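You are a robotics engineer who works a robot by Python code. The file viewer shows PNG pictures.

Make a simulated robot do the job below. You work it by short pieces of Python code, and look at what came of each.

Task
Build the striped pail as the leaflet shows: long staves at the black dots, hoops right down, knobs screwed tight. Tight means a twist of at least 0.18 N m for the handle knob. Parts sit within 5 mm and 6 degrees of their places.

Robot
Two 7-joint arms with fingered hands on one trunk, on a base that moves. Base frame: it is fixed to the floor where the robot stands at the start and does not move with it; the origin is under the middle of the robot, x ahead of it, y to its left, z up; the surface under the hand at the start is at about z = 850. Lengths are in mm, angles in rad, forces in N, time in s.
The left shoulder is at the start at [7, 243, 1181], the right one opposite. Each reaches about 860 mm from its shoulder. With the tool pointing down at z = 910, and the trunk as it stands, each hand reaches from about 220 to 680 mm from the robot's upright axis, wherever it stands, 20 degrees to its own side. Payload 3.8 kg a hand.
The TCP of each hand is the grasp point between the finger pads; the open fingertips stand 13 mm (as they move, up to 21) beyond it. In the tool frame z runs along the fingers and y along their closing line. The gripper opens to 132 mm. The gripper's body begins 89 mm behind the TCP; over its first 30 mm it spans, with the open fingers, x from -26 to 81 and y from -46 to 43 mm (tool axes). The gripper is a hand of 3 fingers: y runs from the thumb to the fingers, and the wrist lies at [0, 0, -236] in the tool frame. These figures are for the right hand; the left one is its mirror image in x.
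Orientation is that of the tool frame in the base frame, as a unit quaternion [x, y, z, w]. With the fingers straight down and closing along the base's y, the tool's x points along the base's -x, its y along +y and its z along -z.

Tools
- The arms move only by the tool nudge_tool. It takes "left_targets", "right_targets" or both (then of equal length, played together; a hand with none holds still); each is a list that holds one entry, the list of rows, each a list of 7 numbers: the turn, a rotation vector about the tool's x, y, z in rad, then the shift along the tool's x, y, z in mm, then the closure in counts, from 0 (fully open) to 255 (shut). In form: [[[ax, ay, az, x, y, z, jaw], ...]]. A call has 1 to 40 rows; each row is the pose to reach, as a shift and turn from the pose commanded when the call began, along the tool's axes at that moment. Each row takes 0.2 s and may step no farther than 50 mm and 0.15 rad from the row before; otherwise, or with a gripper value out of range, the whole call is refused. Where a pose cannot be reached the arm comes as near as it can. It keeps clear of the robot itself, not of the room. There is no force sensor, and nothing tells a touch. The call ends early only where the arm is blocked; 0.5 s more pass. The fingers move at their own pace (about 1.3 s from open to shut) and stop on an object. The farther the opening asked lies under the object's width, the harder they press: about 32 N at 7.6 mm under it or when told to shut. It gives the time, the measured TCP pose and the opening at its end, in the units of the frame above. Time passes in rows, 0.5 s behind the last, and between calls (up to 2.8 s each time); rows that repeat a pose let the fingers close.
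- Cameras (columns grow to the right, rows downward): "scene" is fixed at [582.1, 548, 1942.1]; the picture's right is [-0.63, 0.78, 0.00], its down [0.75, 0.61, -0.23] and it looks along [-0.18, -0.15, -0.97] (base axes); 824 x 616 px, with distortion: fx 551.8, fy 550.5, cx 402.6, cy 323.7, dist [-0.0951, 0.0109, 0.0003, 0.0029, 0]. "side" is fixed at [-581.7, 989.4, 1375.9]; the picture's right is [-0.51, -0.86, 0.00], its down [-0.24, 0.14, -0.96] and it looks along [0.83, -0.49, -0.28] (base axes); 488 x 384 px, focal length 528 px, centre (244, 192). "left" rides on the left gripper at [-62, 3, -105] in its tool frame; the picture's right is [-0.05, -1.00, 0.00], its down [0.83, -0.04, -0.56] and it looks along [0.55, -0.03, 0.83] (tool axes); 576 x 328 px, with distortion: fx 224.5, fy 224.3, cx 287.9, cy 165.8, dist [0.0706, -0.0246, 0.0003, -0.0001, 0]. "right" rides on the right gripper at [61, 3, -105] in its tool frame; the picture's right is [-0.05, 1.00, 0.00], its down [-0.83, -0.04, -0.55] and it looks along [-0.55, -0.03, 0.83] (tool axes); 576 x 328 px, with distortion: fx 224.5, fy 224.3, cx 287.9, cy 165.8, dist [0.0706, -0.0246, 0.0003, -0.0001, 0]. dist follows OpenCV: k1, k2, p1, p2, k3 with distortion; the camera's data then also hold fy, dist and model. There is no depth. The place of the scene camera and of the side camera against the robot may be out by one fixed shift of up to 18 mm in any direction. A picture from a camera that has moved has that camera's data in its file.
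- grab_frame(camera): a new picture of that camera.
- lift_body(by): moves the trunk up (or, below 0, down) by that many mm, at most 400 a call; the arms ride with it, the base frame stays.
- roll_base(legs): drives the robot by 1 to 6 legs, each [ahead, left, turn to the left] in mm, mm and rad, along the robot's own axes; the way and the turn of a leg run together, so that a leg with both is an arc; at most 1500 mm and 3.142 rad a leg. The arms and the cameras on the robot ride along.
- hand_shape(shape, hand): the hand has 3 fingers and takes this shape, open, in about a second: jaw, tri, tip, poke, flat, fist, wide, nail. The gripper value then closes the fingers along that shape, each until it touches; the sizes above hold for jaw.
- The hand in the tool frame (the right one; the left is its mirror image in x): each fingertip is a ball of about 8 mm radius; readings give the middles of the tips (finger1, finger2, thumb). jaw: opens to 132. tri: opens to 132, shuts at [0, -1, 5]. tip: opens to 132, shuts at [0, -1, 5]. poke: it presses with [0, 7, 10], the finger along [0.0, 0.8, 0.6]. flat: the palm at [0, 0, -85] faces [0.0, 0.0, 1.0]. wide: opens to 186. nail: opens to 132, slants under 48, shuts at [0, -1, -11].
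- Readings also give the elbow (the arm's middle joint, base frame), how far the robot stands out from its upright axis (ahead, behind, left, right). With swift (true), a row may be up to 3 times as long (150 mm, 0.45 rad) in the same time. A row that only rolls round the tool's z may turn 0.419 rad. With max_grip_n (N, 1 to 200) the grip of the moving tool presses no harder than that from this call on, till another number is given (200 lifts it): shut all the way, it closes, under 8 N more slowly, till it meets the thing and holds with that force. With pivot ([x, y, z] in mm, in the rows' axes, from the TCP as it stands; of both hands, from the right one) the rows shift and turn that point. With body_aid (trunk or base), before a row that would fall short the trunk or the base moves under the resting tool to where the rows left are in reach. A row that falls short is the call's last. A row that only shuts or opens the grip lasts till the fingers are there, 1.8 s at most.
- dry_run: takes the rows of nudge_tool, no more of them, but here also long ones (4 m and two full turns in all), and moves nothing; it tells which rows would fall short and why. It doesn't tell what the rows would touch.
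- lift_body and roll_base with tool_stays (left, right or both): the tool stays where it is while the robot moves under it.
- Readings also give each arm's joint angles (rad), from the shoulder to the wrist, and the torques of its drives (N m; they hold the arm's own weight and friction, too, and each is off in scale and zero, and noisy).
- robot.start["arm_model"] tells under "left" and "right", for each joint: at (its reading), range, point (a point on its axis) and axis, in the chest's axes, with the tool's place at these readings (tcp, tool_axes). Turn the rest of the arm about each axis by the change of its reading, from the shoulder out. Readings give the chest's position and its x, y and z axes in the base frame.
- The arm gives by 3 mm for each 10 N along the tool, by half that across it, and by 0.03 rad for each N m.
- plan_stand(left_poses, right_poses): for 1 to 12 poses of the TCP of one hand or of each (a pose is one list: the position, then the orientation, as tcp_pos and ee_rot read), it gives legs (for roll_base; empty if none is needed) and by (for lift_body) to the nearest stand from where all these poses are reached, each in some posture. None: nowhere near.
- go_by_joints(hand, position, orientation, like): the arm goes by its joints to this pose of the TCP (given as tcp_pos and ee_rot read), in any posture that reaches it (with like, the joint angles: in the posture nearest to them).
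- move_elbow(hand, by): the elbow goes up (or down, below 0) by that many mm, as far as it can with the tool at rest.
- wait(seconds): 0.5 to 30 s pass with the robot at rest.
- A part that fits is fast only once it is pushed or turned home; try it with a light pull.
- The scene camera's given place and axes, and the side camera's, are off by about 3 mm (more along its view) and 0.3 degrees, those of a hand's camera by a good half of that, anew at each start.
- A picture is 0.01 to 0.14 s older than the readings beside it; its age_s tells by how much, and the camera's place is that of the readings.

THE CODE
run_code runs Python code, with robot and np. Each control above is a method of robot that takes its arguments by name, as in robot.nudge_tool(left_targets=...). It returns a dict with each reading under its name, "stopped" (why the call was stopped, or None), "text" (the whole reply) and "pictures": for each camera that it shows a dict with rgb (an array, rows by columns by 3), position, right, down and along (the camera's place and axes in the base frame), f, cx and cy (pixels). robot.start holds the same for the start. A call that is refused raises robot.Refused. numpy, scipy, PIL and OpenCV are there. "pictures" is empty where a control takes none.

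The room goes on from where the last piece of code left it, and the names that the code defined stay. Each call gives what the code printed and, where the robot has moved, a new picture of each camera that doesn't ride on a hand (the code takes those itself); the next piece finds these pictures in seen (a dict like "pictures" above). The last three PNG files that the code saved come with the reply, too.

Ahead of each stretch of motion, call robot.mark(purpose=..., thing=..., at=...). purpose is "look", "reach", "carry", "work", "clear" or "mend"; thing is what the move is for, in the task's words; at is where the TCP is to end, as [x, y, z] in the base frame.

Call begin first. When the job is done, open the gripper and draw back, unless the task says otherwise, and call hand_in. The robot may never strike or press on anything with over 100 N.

Request:
begin()

```text
The code runs in /workdir/runs/start0.
clock: 0.0
left_tcp_pos: [302.6, 381.4, 1185.7]
left_ee_rot: [-0.001, 1.0, 0.0, 0.0]
left_opening: 131.8
left_shape: jaw
left_fingertips: [[-11.6, 73.8, 5.3], [12.7, 73.3, 5.2], [0.0, -75.1, 3.9]]
left_joint angles: [0.272, 2.222, 0.19, 1.915, -0.845, 1.637, -1.103]
left_joint torques: [5.9, 9.84, 4.07, -3.72, -0.09, -0.11, -0.09]
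left_elbow: [30.2, 495.8, 1382.4]
right_tcp_pos: [436.7, 55.1, 1166.9]
right_ee_rot: [0.001, 1.0, 0.0, 0.001]
right_opening: 131.8
right_shape: jaw
right_fingertips: [[11.4, 74.4, 5.7], [-12.9, 74.2, 5.6], [-0.1, -75.0, 4.1]]
right_joint angles: [2.344, 0.496, -1.731, 1.234, -0.815, 1.496, 2.662]
right_joint torques: [15.88, 6.75, 5.13, -4.43, 0.01, -0.02, 0.14]
right_elbow: [279.9, -197.9, 1403.6]
trunk travel left (down, up): [-482.0, 0.0]
robot x, y, heading: [-0.5, 2.6, -0.001]
stands out: [485.0, 280.0, 574.0, 298.0]
chest position: [-19.2, -0.1, 1183.9]
chest axes: [[0.9927, 0.0, -0.1209], [0.0, 1.0, 0.0], [0.1209, 0.0, 0.9927]]
at 0 s; pictures: scene, side
```

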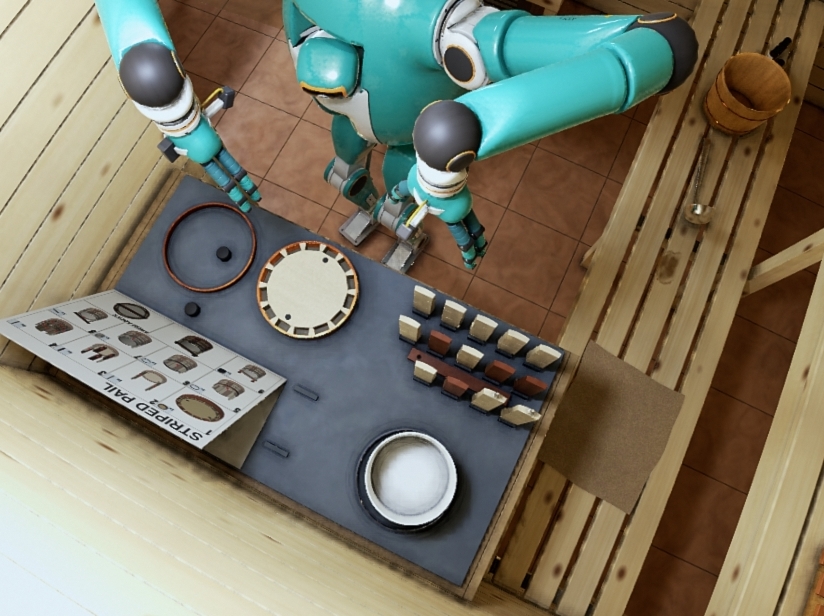

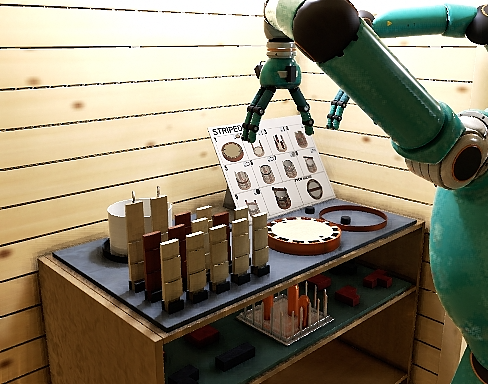

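```python
import numpy as np, cv2
from PIL import Image
print(robot.start.keys())
print(robot.start['text'] if 'text' in robot.start else '')
print(robot.start['arm_model'])
for k,v in robot.start['pictures'].items():
    print(k,{a:b for a,b in v.items() if a!='rgb'})
L=robot.grab_frame(camera='left'); R=robot.grab_frame(camera='right')
print(L.keys())
for r in (L,R):
  for k,v in r['pictures'].items():
    print(k,{a:b for a,b in v.items() if a!='rgb'})
    Image.fromarray(v['rgb']).resize((1152,656),Image.LANCZOS).save(k+'.png')
s=robot.start['pictures']['scene']['rgb']
Image.fromarray(s[270:480,0:300]).rotate(180).resize((1500,1050),Image.LANCZOS).save('leaf.png')
```

```text
dict_keys(['stopped', 'text', 'clock', 'left_tcp_pos', 'left_ee_rot', 'left_opening', 'left_shape', 'left_fingertips', 'left_joint angles', 'left_joint torques', 'left_elbow', 'right_tcp_pos', 'right_ee_rot', 'right_opening', 'right_shape', 'right_fingertips', 'right_joint angles', 'right_joint torques', 'right_elbow', 'trunk travel left (down, up)', 'robot x, y, heading', 'stands out', 'chest position', 'chest axes', 'pictures', 'arm_model'])
clock: 0.0
left_tcp_pos: [302.6, 381.4, 1185.7]
left_ee_rot: [-0.001, 1.0, 0.0, 0.0]
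left_opening: 131.8
left_shape: jaw
left_fingertips: [[-11.6, 73.8, 5.3], [12.7, 73.3, 5.2], [0.0, -75.1, 3.9]]
left_joint angles: [0.272, 2.222, 0.19, 1.915, -0.845, 1.637, -1.103]
left_joint torques: [5.9, 9.84, 4.07, -3.72, -0.09, -0.11, -0.09]
left_elbow: [30.2, 495.8, 1382.4]
right_tcp_pos: [436.7, 55.1, 1166.9]
right_ee_rot: [0.001, 1.0, 0.0, 0.001]
right_opening: 131.8
right_shape: jaw
right_fingertips: [[11.4, 74.4, 5.7], [-12.9, 74.2, 5.6], [-0.1, -75.0, 4.1]]
right_joint angles: [2.344, 0.496, -1.731, 1.234, -0.815, 1.496, 2.662]
right_joint torques: [15.88, 6.75, 5.13, -4.43, 0.01, -0.02, 0.14]
right_elbow: [279.9, -197.9, 1403.6]
trunk travel left (down, up): [-482.0, 0.0]
robot x, y, heading: [-0.5, 2.6, -0.001]
stands out: [485.0, 280.0, 574.0, 298.0]
chest position: [-19.2, -0.1, 1183.9]
chest axes: [[0.9927, 0.0, -0.1209], [0.0, 1.0, 0.0], [0.1209, 0.0, 0.9927]]
{'left': {'at': [0.2721, 2.22198, 0.19094, 1.91498, -0.84509, 1.6366, -1.10357], 'range': [[-1.15192, 2.96706], [-0.40143, 2.56563], [-2.56563, 2.56563], [0.03491, 2.51327], [-2.86234, 2.86234], [-2.00713, 2.00713], [-3.00197, 3.00197]], 'point': [[20.0, 173.9, 0.0], [25.5, 242.7, 0.7], [16.5, 320.0, 58.2], [22.2, 494.7, 204.0], [112.1, 472.2, 241.0], [289.4, 381.2, 276.0], [296.1, 381.2, 221.4]], 'axis': [[0.0, -0.9553, -0.2955], [0.9632, -0.0794, 0.2567], [0.0924, -0.7991, -0.5941], [0.4306, 0.57, -0.6998], [-0.8764, 0.4495, -0.1731], [0.4472, 0.8928, 0.0541], [-0.1208, 0.0004, 0.9927]], 'slides': [False, False, False, False, False, False, False], 'tcp': [318.0, 381.1, 41.4], 'tool_axes': [[-0.9927, 0.0001, -0.1208], [0.0002, 1.0, -0.0004], [0.1208, -0.0004, -0.9927]]}, 'right': {'at': [2.3445, 0.49532, -1.73119, 1.23377, -0.8142, 1.49645, 2.6618], 'range': [[-1.15192, 2.96706], [-0.40143, 2.56563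], [-2.56563, 2.56563], [0.03491, 2.51327], [-2.86234, 2.86234], [-2.00713, 2.00713], [-3.00197, 3.00197]], 'point': [[20.0, -173.9, 0.0], [34.6, -232.7, 33.1], [102.5, -231.0, 102.0], [268.2, -199.6, 254.8], [329.8, -124.0, 275.7], [424.2, 54.9, 272.3], [430.9, 55.0, 217.7]], 'axis': [[0.0, -0.9553, 0.2955], [0.6988, -0.2114, -0.6833], [0.7017, 0.0172, 0.7123], [-0.6677, 0.3648, 0.6489], [0.4667, 0.8843, -0.0169], [-0.8801, 0.4624, -0.1077], [0.1219, 0.0007, -0.9925]], 'slides': [False, False, False, False, False, False, False], 'tcp': [453.0, 55.1, 37.7], 'tool_axes': [[-0.9925, 0.001, -0.1219], [0.0009, 1.0, 0.0008], [0.1219, 0.0007, -0.9925]]}}
scene {'position': array([ 582.1,  548. , 1942.1]), 'right': array([-0.632,  0.775,  0.   ]), 'down': array([ 0.7539,  0.6148, -0.2315]), 'along': array([-0.1794, -0.1463, -0.9728]), 'f': 551.8, 'cx': 402.6, 'cy': 323.7, 'fy': 550.5, 'dist': array([-0.0951,  0.0109,  0.0003,  0.0029,  0.    ]), 'model': 'radial', 'age_s': 0.025}
right {'position': array([ 375.1,   59. , 1269.8]), 'right': array([ 5.280e-02,  9.986e-01, -2.000e-04]), 'down': array([ 0.8303, -0.0437,  0.5555]), 'along': array([ 0.5548, -0.0295, -0.8315]), 'f': 224.5, 'cx': 287.9, 'cy': 165.8, 'fy': 224.3, 'dist': array([ 0.0706, -0.0246,  0.0003, -0.0001,  0.    ]), 'model': 'radial', 'age_s': 0.054}
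left {'position': array([ 364.3,  385.1, 1291.2]), 'right': array([ 5.260e-02, -9.987e-01, -4.000e-04]), 'down': array([-0.8308, -0.0441,  0.5548]), 'along': array([-0.554 , -0.0288, -0.8319]), 'f': 224.5, 'cx': 287.9, 'cy': 165.8, 'fy': 224.3, 'dist': array([ 0.0706, -0.0246,  0.0003, -0.0001,  0.    ]), 'model': 'radial', 'age_s': 0.024}
side {'position': array([-581.7,  989.4, 1375.9]), 'right': array([-0.5102, -0.8601,  0.    ]), 'down': array([-0.239 ,  0.1418, -0.9606]), 'along': array([ 0.8262, -0.4901, -0.2779]), 'f': 527.5, 'cx': 244.0, 'cy': 192.0, 'age_s': 0.044}
dict_keys(['stopped', 'text', 'taken', 'pictures'])
left {'position': array([ 364.3,  385.1, 1291.2]), 'right': array([ 5.260e-02, -9.987e-01, -4.000e-04]), 'down': array([-0.8308, -0.0441,  0.5548]), 'along': array([-0.554 , -0.0288, -0.8319]), 'f': 224.5, 'cx': 287.9, 'cy': 165.8, 'fy': 224.3, 'dist': array([ 0.0706, -0.0246,  0.0003, -0.0001,  0.    ]), 'model': 'radial', 'age_s': 0.024}
right {'position': array([ 375.1,   59. , 1269.8]), 'right': array([ 5.280e-02,  9.986e-01, -2.000e-04]), 'down': array([ 0.8303, -0.0437,  0.5555]), 'along': array([ 0.5548, -0.0295, -0.8315]), 'f': 224.5, 'cx': 287.9, 'cy': 165.8, 'fy': 224.3, 'dist': array([ 0.0706, -0.0246,  0.0003, -0.0001,  0.    ]), 'model': 'radial', 'age_s': 0.054}
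at 0 s; pictures: left.png, right.png, leaf.png
```

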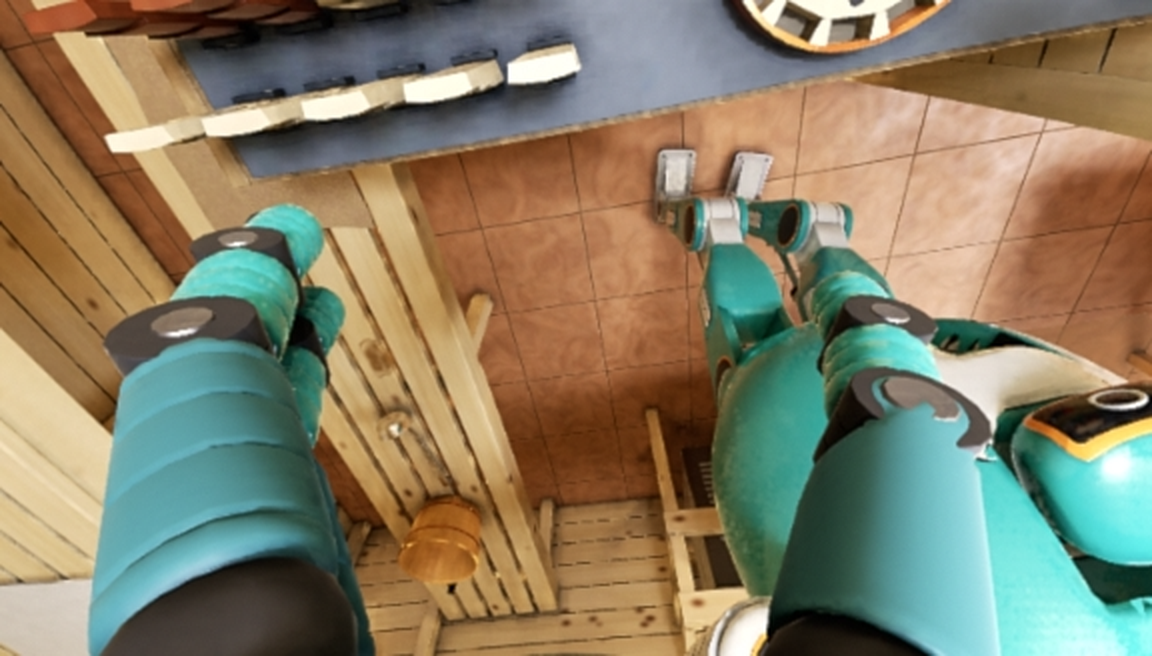

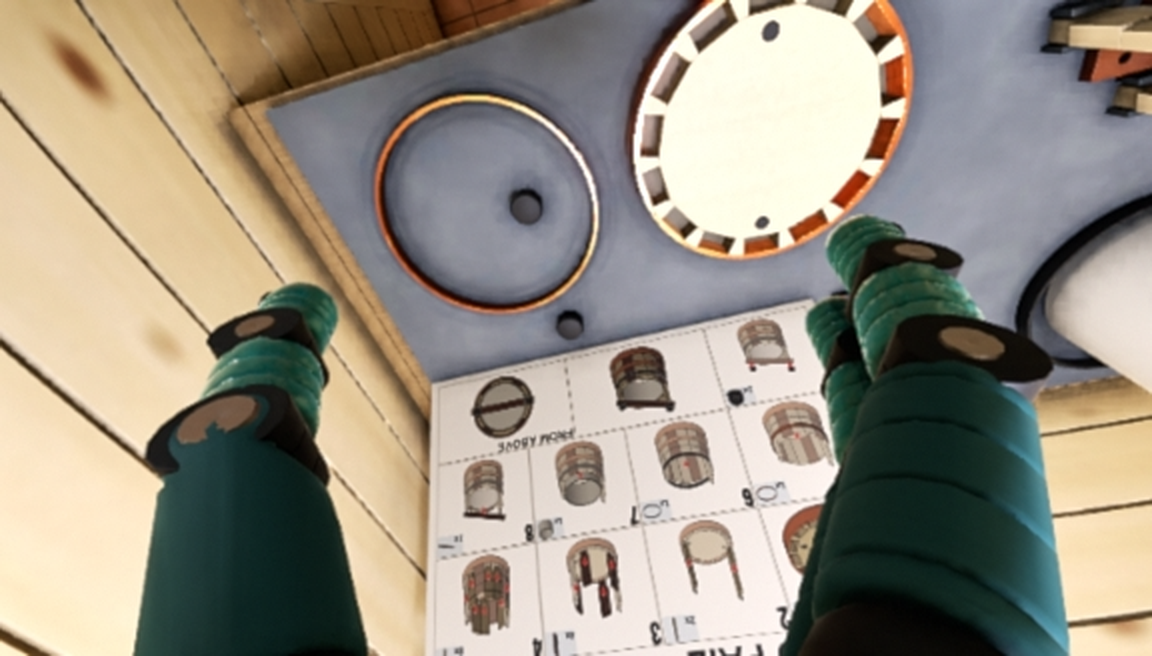

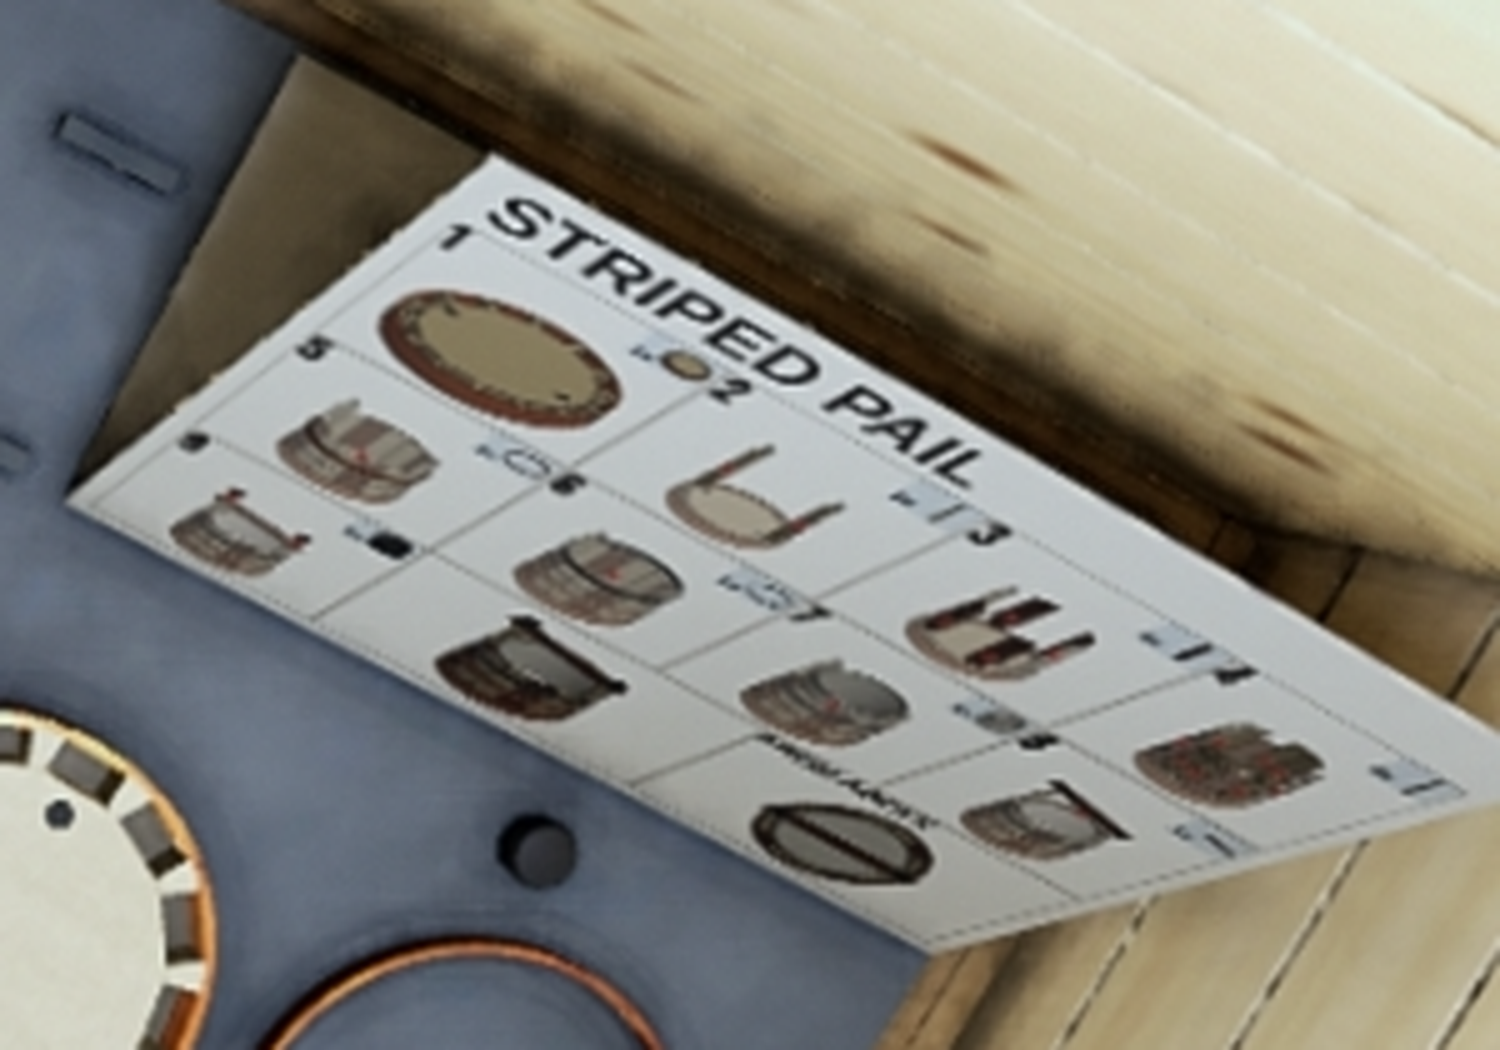

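```python
def up(img,box,k,name,rot=0):
    x0,y0,x1,y1=box
    im=Image.fromarray(img[y0:y1,x0:x1])
    im=im.resize((int((x1-x0)*k),int((y1-y0)*k)),Image.BICUBIC)
    if rot: im=im.rotate(rot,expand=True)
    im.save(name)
S0=robot.start['pictures']['scene']; D0=robot.start['pictures']['side']; R0=R['pictures']['right']; L0=L['pictures']['left']
up(S0['rgb'],(340,260,590,560),4.5,'a.png')
up(D0['rgb'],(80,110,420,340),4.5,'b.png')
up(R0['rgb'],(200,130,440,328),6,'c.png',180)
```

```text
at 0 s; pictures: a.png, b.png, c.png
```

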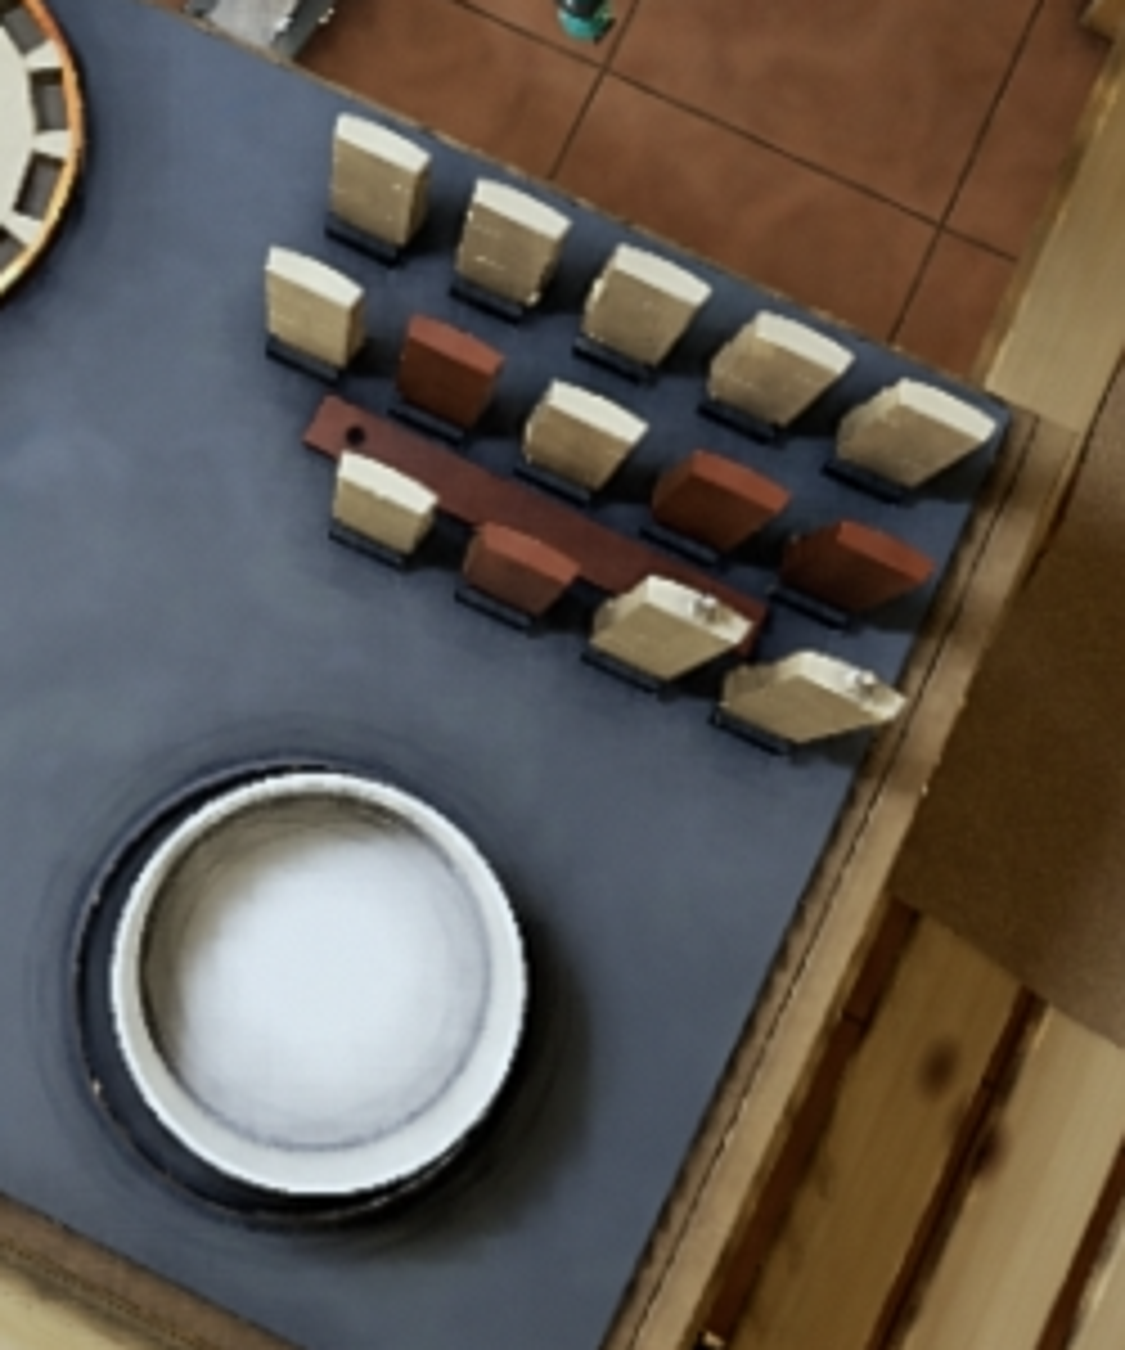

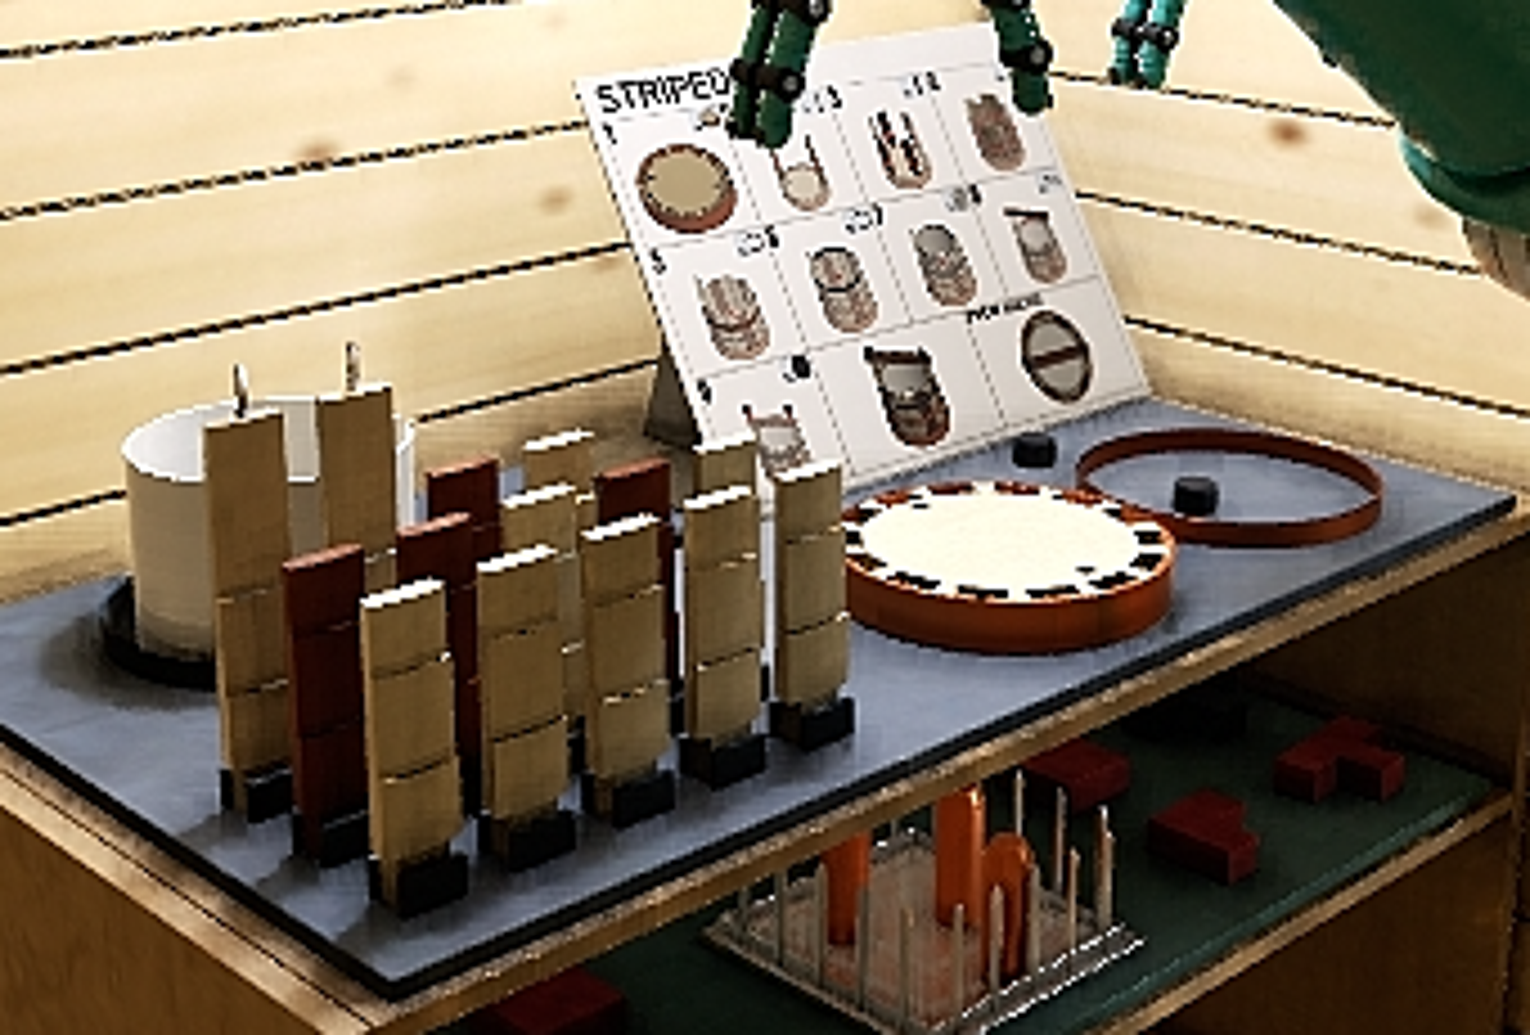

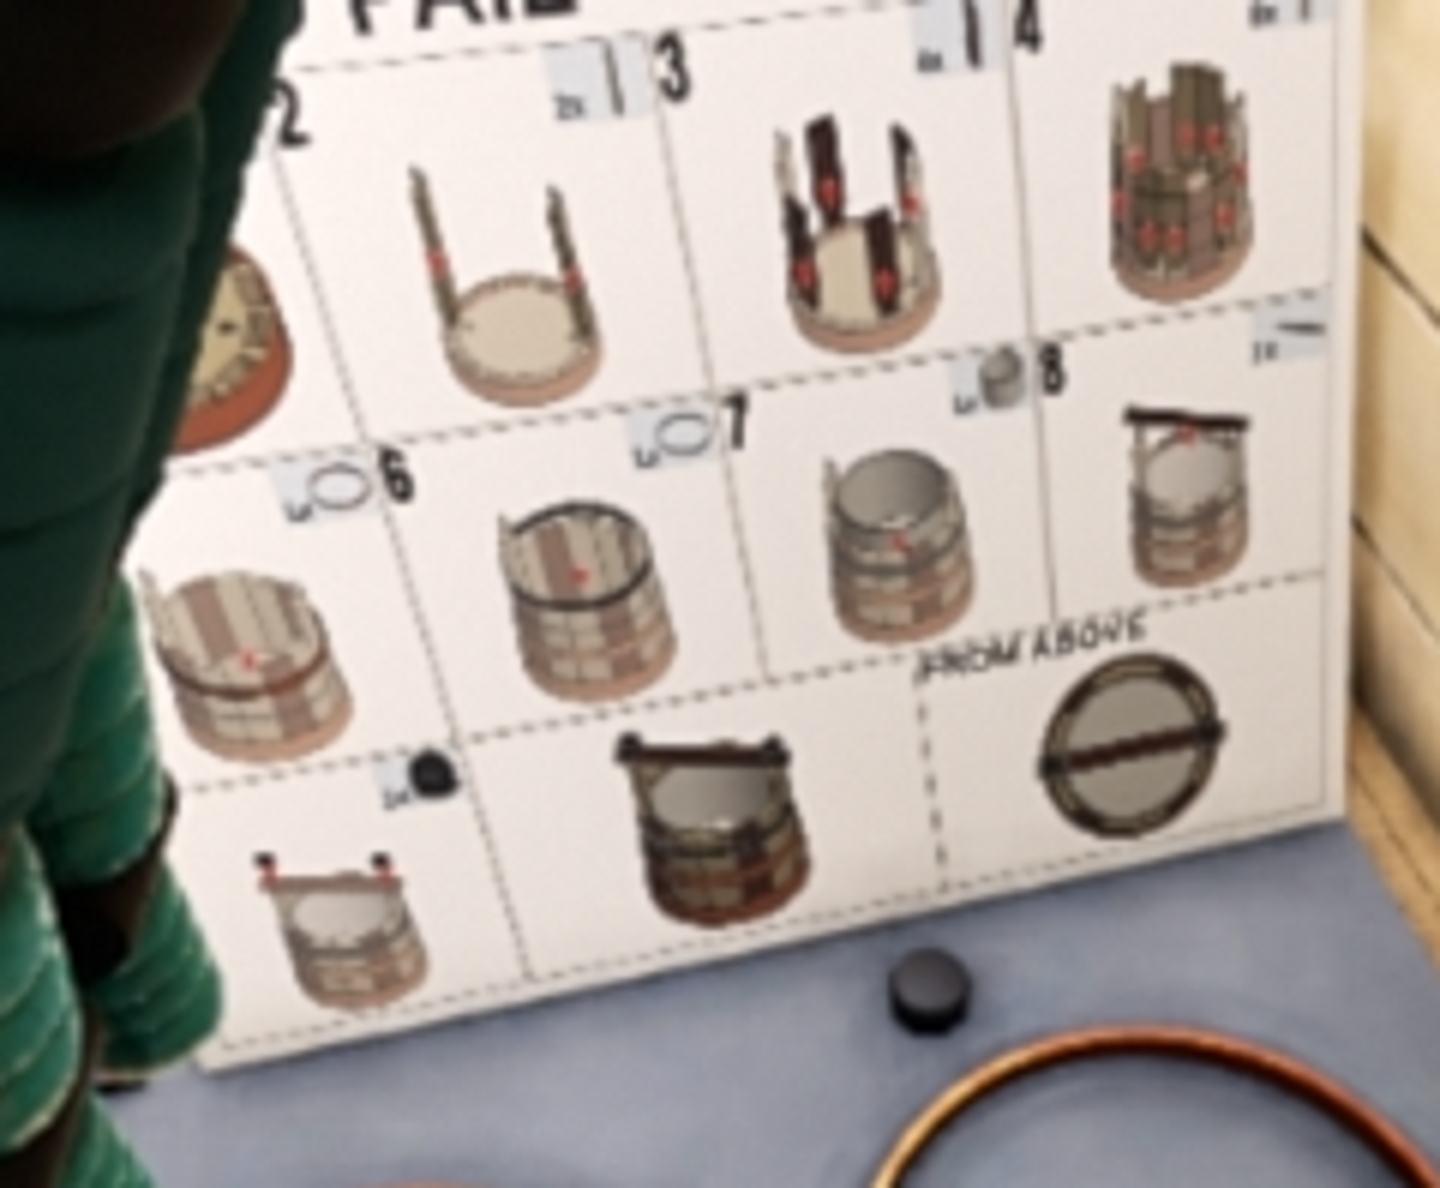

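```python
from scipy.spatial.transform import Rotation as Rot
from scipy.optimize import least_squares
def camK(c): 
    return np.array([[c['f'],0,c['cx']],[0,c.get('fy',c['f']),c['cy']],[0,0,1.]]), np.array(c.get('dist',np.zeros(5)),float)
def camR(c):
    M=np.array([c['right'],c['down'],c['along']],float)
    u,s,vt=np.linalg.svd(M); return u@vt
def proj(c,P):
    P=np.asarray(P,float); sh=P.shape[:-1]; P=P.reshape(-1,3)
    X=(P-c['position'])@camR(c).T
    K,d=camK(c)
    x=X[:,0]/X[:,2]; y=X[:,1]/X[:,2]; r2=x*x+y*y
    rad=1+d[0]*r2+d[1]*r2**2+d[4]*r2**3
    xd=x*rad+2*d[2]*x*y+d[3]*(r2+2*x*x); yd=y*rad+d[2]*(r2+2*y*y)+2*d[3]*x*y
    out=np.stack([K[0,0]*xd+K[0,2],K[1,1]*yd+K[1,2]],-1)
    out[(X[:,2]<=0)|(r2>3.2)]=-1e4
    return out.reshape(sh+(2,))
def ray(c,uv):
    uv=np.asarray(uv,float); sh=uv.shape[:-1]
    K,d=camK(c)
    n=cv2.undistortPointsIter(uv.reshape(-1,1,2),K,d,None,None,(3,60,1e-9)).reshape(-1,2)
    v=np.c_[n,np.ones(len(n))]@camR(c)
    return (v/np.linalg.norm(v,axis=1,keepdims=True)).reshape(sh+(3,))
def hit(c,uv,z):
    v=ray(c,uv); t=(z-c['position'][2])/v[...,2]
    return c['position']+v*t[...,None]
def tri(obs):
    A=np.zeros((3,3));b=np.zeros(3)
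    for c,uv in obs:
        v=ray(c,uv); M=np.eye(3)-np.outer(v,v); A+=M;b+=M@c['position']
    p=np.linalg.solve(A,b)
    return p,[np.round(proj(c,p)-uv,2) for c,uv in obs]
def avg(cam,n=6):
    ims=[]
    for i in range(n):
        c=robot.grab_frame(camera=cam)['pictures'][cam]; ims.append(c['rgb'].astype(float))
    c=dict(c); c['rgb']=np.clip(np.mean(ims,0)+.5,0,255).astype(np.uint8); c['sd']=np.std(ims,0).mean()
    return c
def ortho(c,z,xr,yr,k,name=None,grid=50):
    # up = +x, left=+y
    xs=np.arange(xr[1],xr[0],-1/k); ys=np.arange(yr[1],yr[0],-1/k)
    P=np.stack(list(np.meshgrid(xs,ys,indexing='ij'))+[np.full((len(xs),len(ys)),z)],-1)
    uv=proj(c,P).astype(np.float32)
    im=cv2.remap(c['rgb'],uv[...,0],uv[...,1],cv2.INTER_CUBIC)
    if grid:
        im=im.copy()
        for x in np.arange(np.ceil(xr[0]/grid)*grid,xr[1],grid):
            for y in np.arange(np.ceil(yr[0]/grid)*grid,yr[1],grid):
                cv2.drawMarker(im,(int(round((yr[1]-y)*k)),int(round((xr[1]-x)*k))),(0,255,0),cv2.MARKER_CROSS,7,1)
            cv2.putText(im,'%d'%x,(0,int((xr[1]-x)*k)),0,.45,(255,255,0),1)
        for y in np.arange(np.ceil(yr[0]/grid)*grid,yr[1],grid):
            cv2.putText(im,'%d'%y,(int((yr[1]-y)*k),12),0,.45,(255,255,0),1)
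    if name: Image.fromarray(im).save(name)
    return im
S0=avg('scene',8);D0=avg('side',8);R0=avg('right',8);L0=avg('left',8)
print(S0['sd'],D0['sd'],R0['sd'],L0['sd'])
ortho(S0,850,(150,950),(-400,750),1.3,'a.png')
ortho(R0,850,(150,950),(-400,750),1.3,'b.png')
ortho(L0,850,(150,950),(-400,750),1.3,'c.png')
```

```text
0.6890659283231115 0.6468376958480806 6.443949853315825 6.097065679148186
at 0 s; pictures: a.png, b.png, c.png
```

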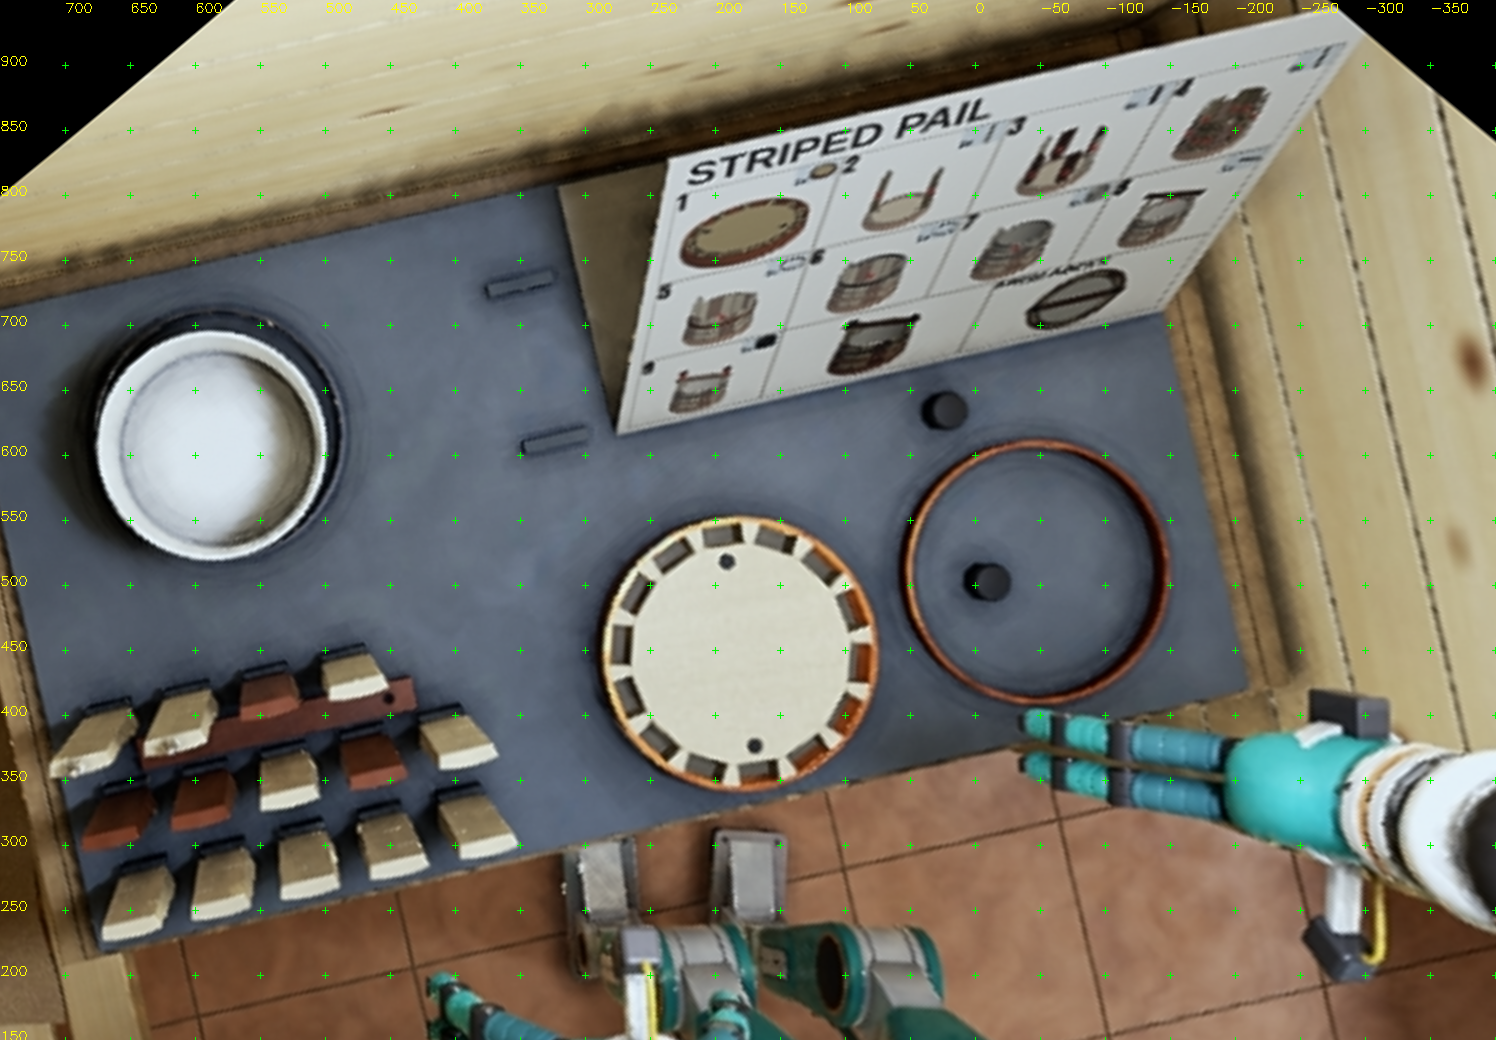

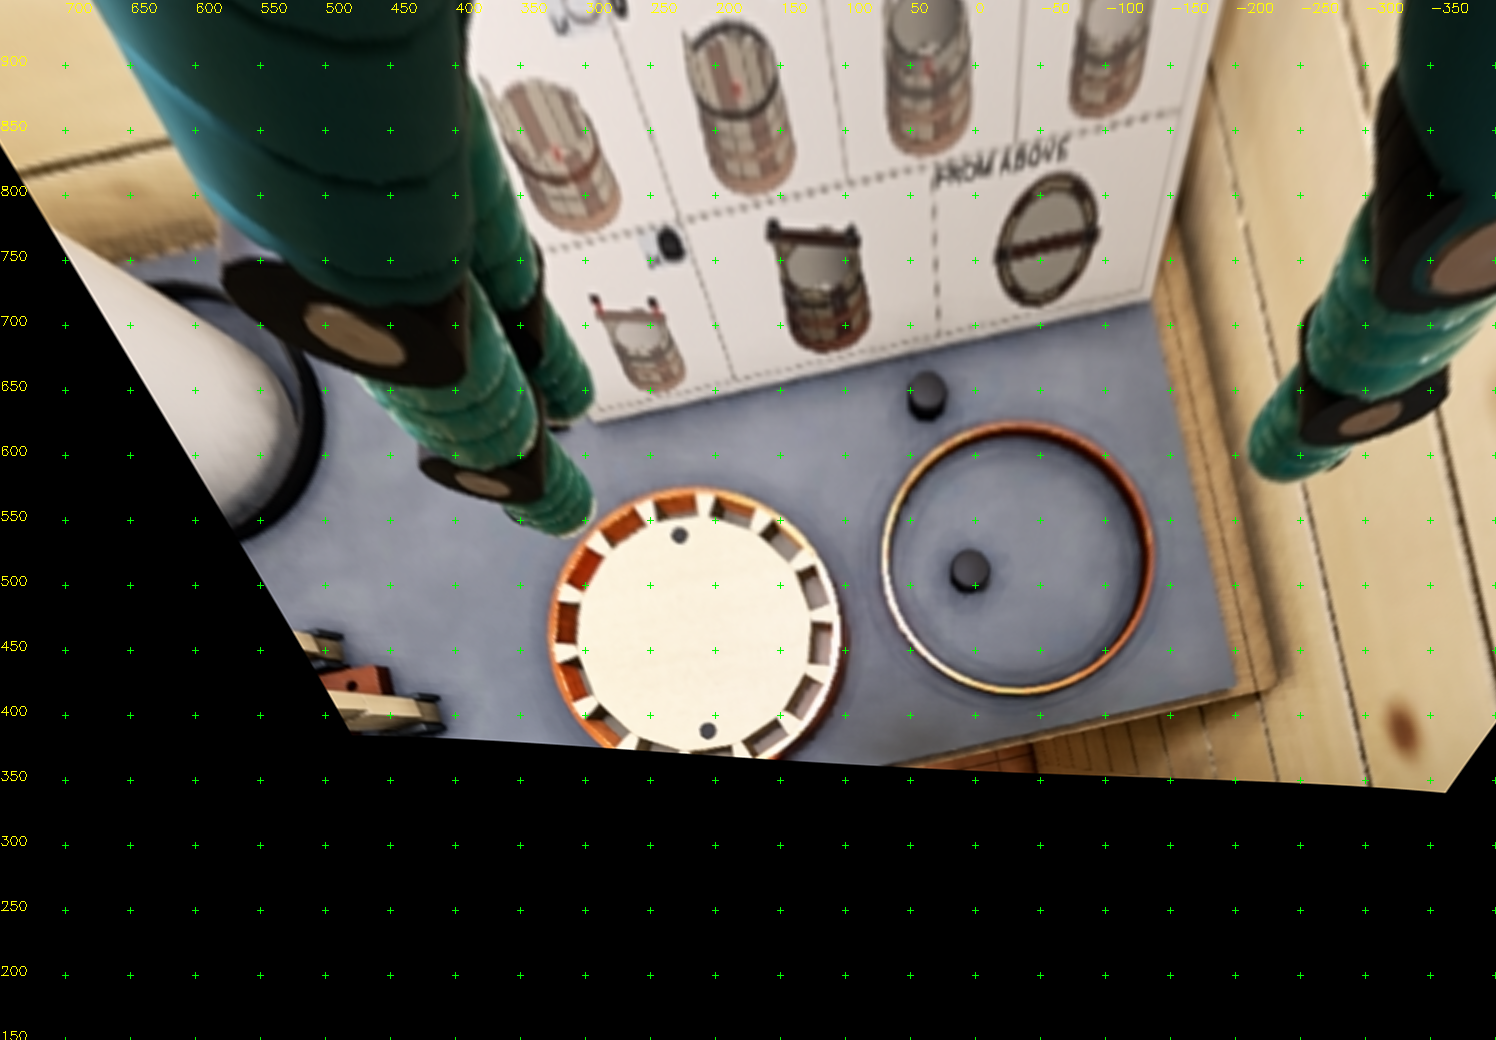

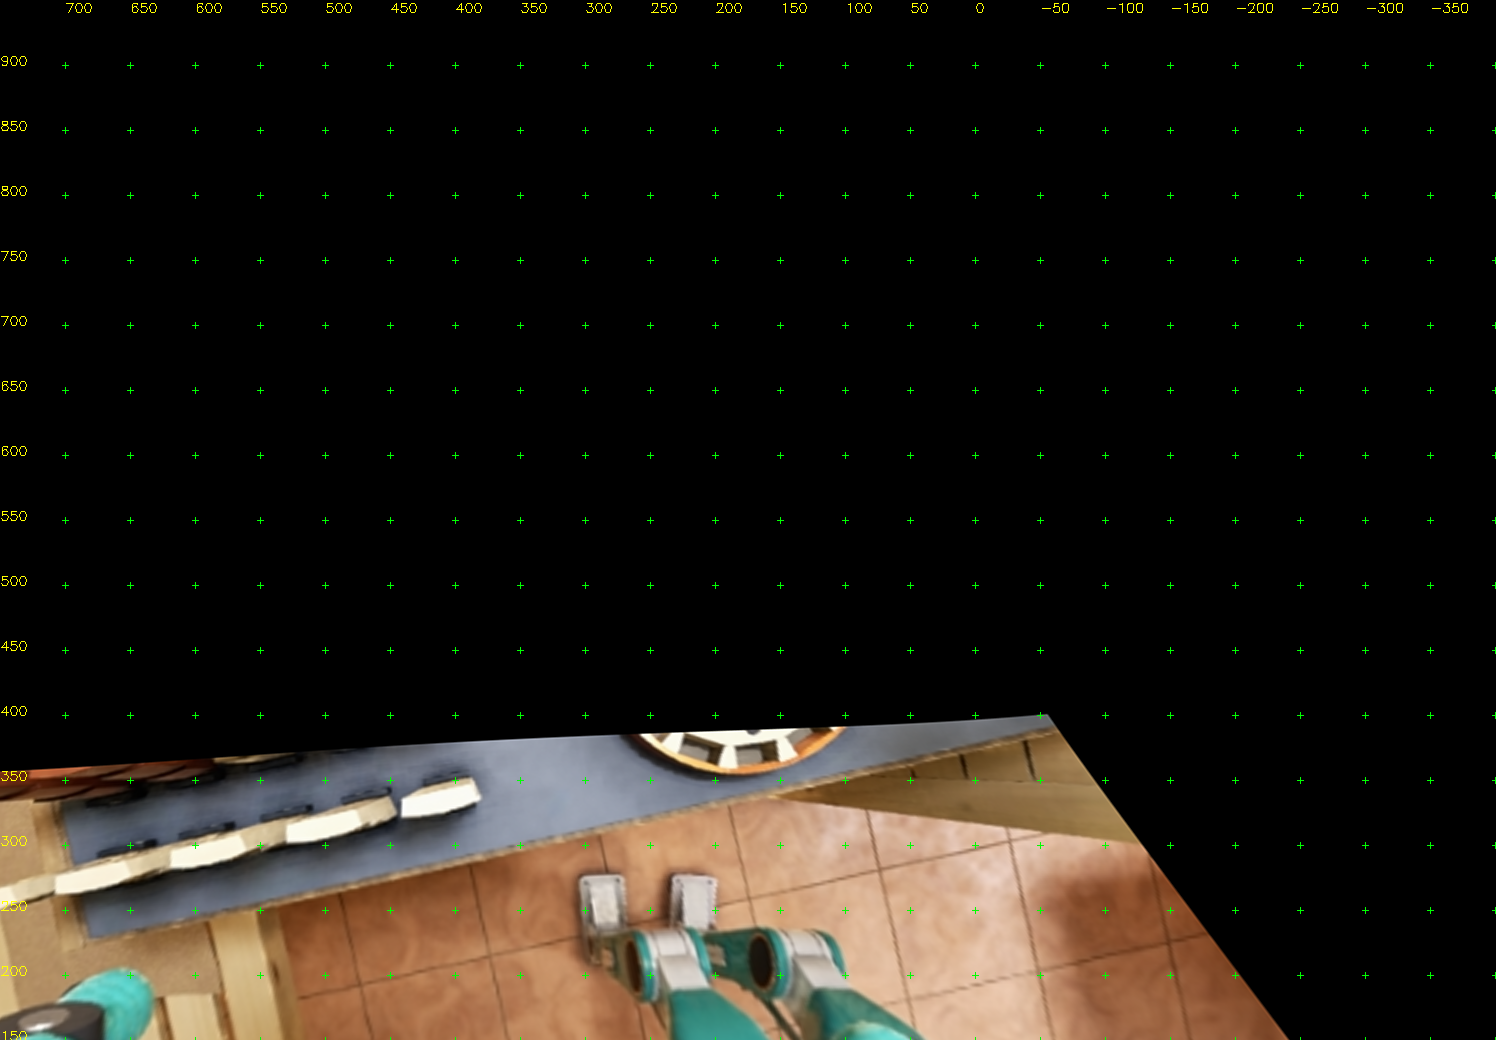

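```python
R0=avg('right',30);L0=avg('left',20)
def up(img,box,k,name,rot=0,gam=1,interp=Image.LANCZOS):
    x0,y0,x1,y1=[int(v) for v in box]
    a=img[max(y0,0):y1,max(x0,0):x1]
    if gam!=1: a=(255*(a/255.)**gam).astype(np.uint8)
    im=Image.fromarray(a)
    im=im.resize((int(a.shape[1]*k),int(a.shape[0]*k)),interp)
    if rot: im=im.rotate(rot,expand=True)
    if name: im.save(name)
    return im
up(R0['rgb'],(220,165,345,225),12,'a.png',180,0.6)
up(R0['rgb'],(220,250,380,328),10,'b.png',180,0.8)
up(R0['rgb'],(220,190,430,265),8,'c.png',180,1.2)
```

```text
at 0 s; pictures: a.png, b.png, c.png
```

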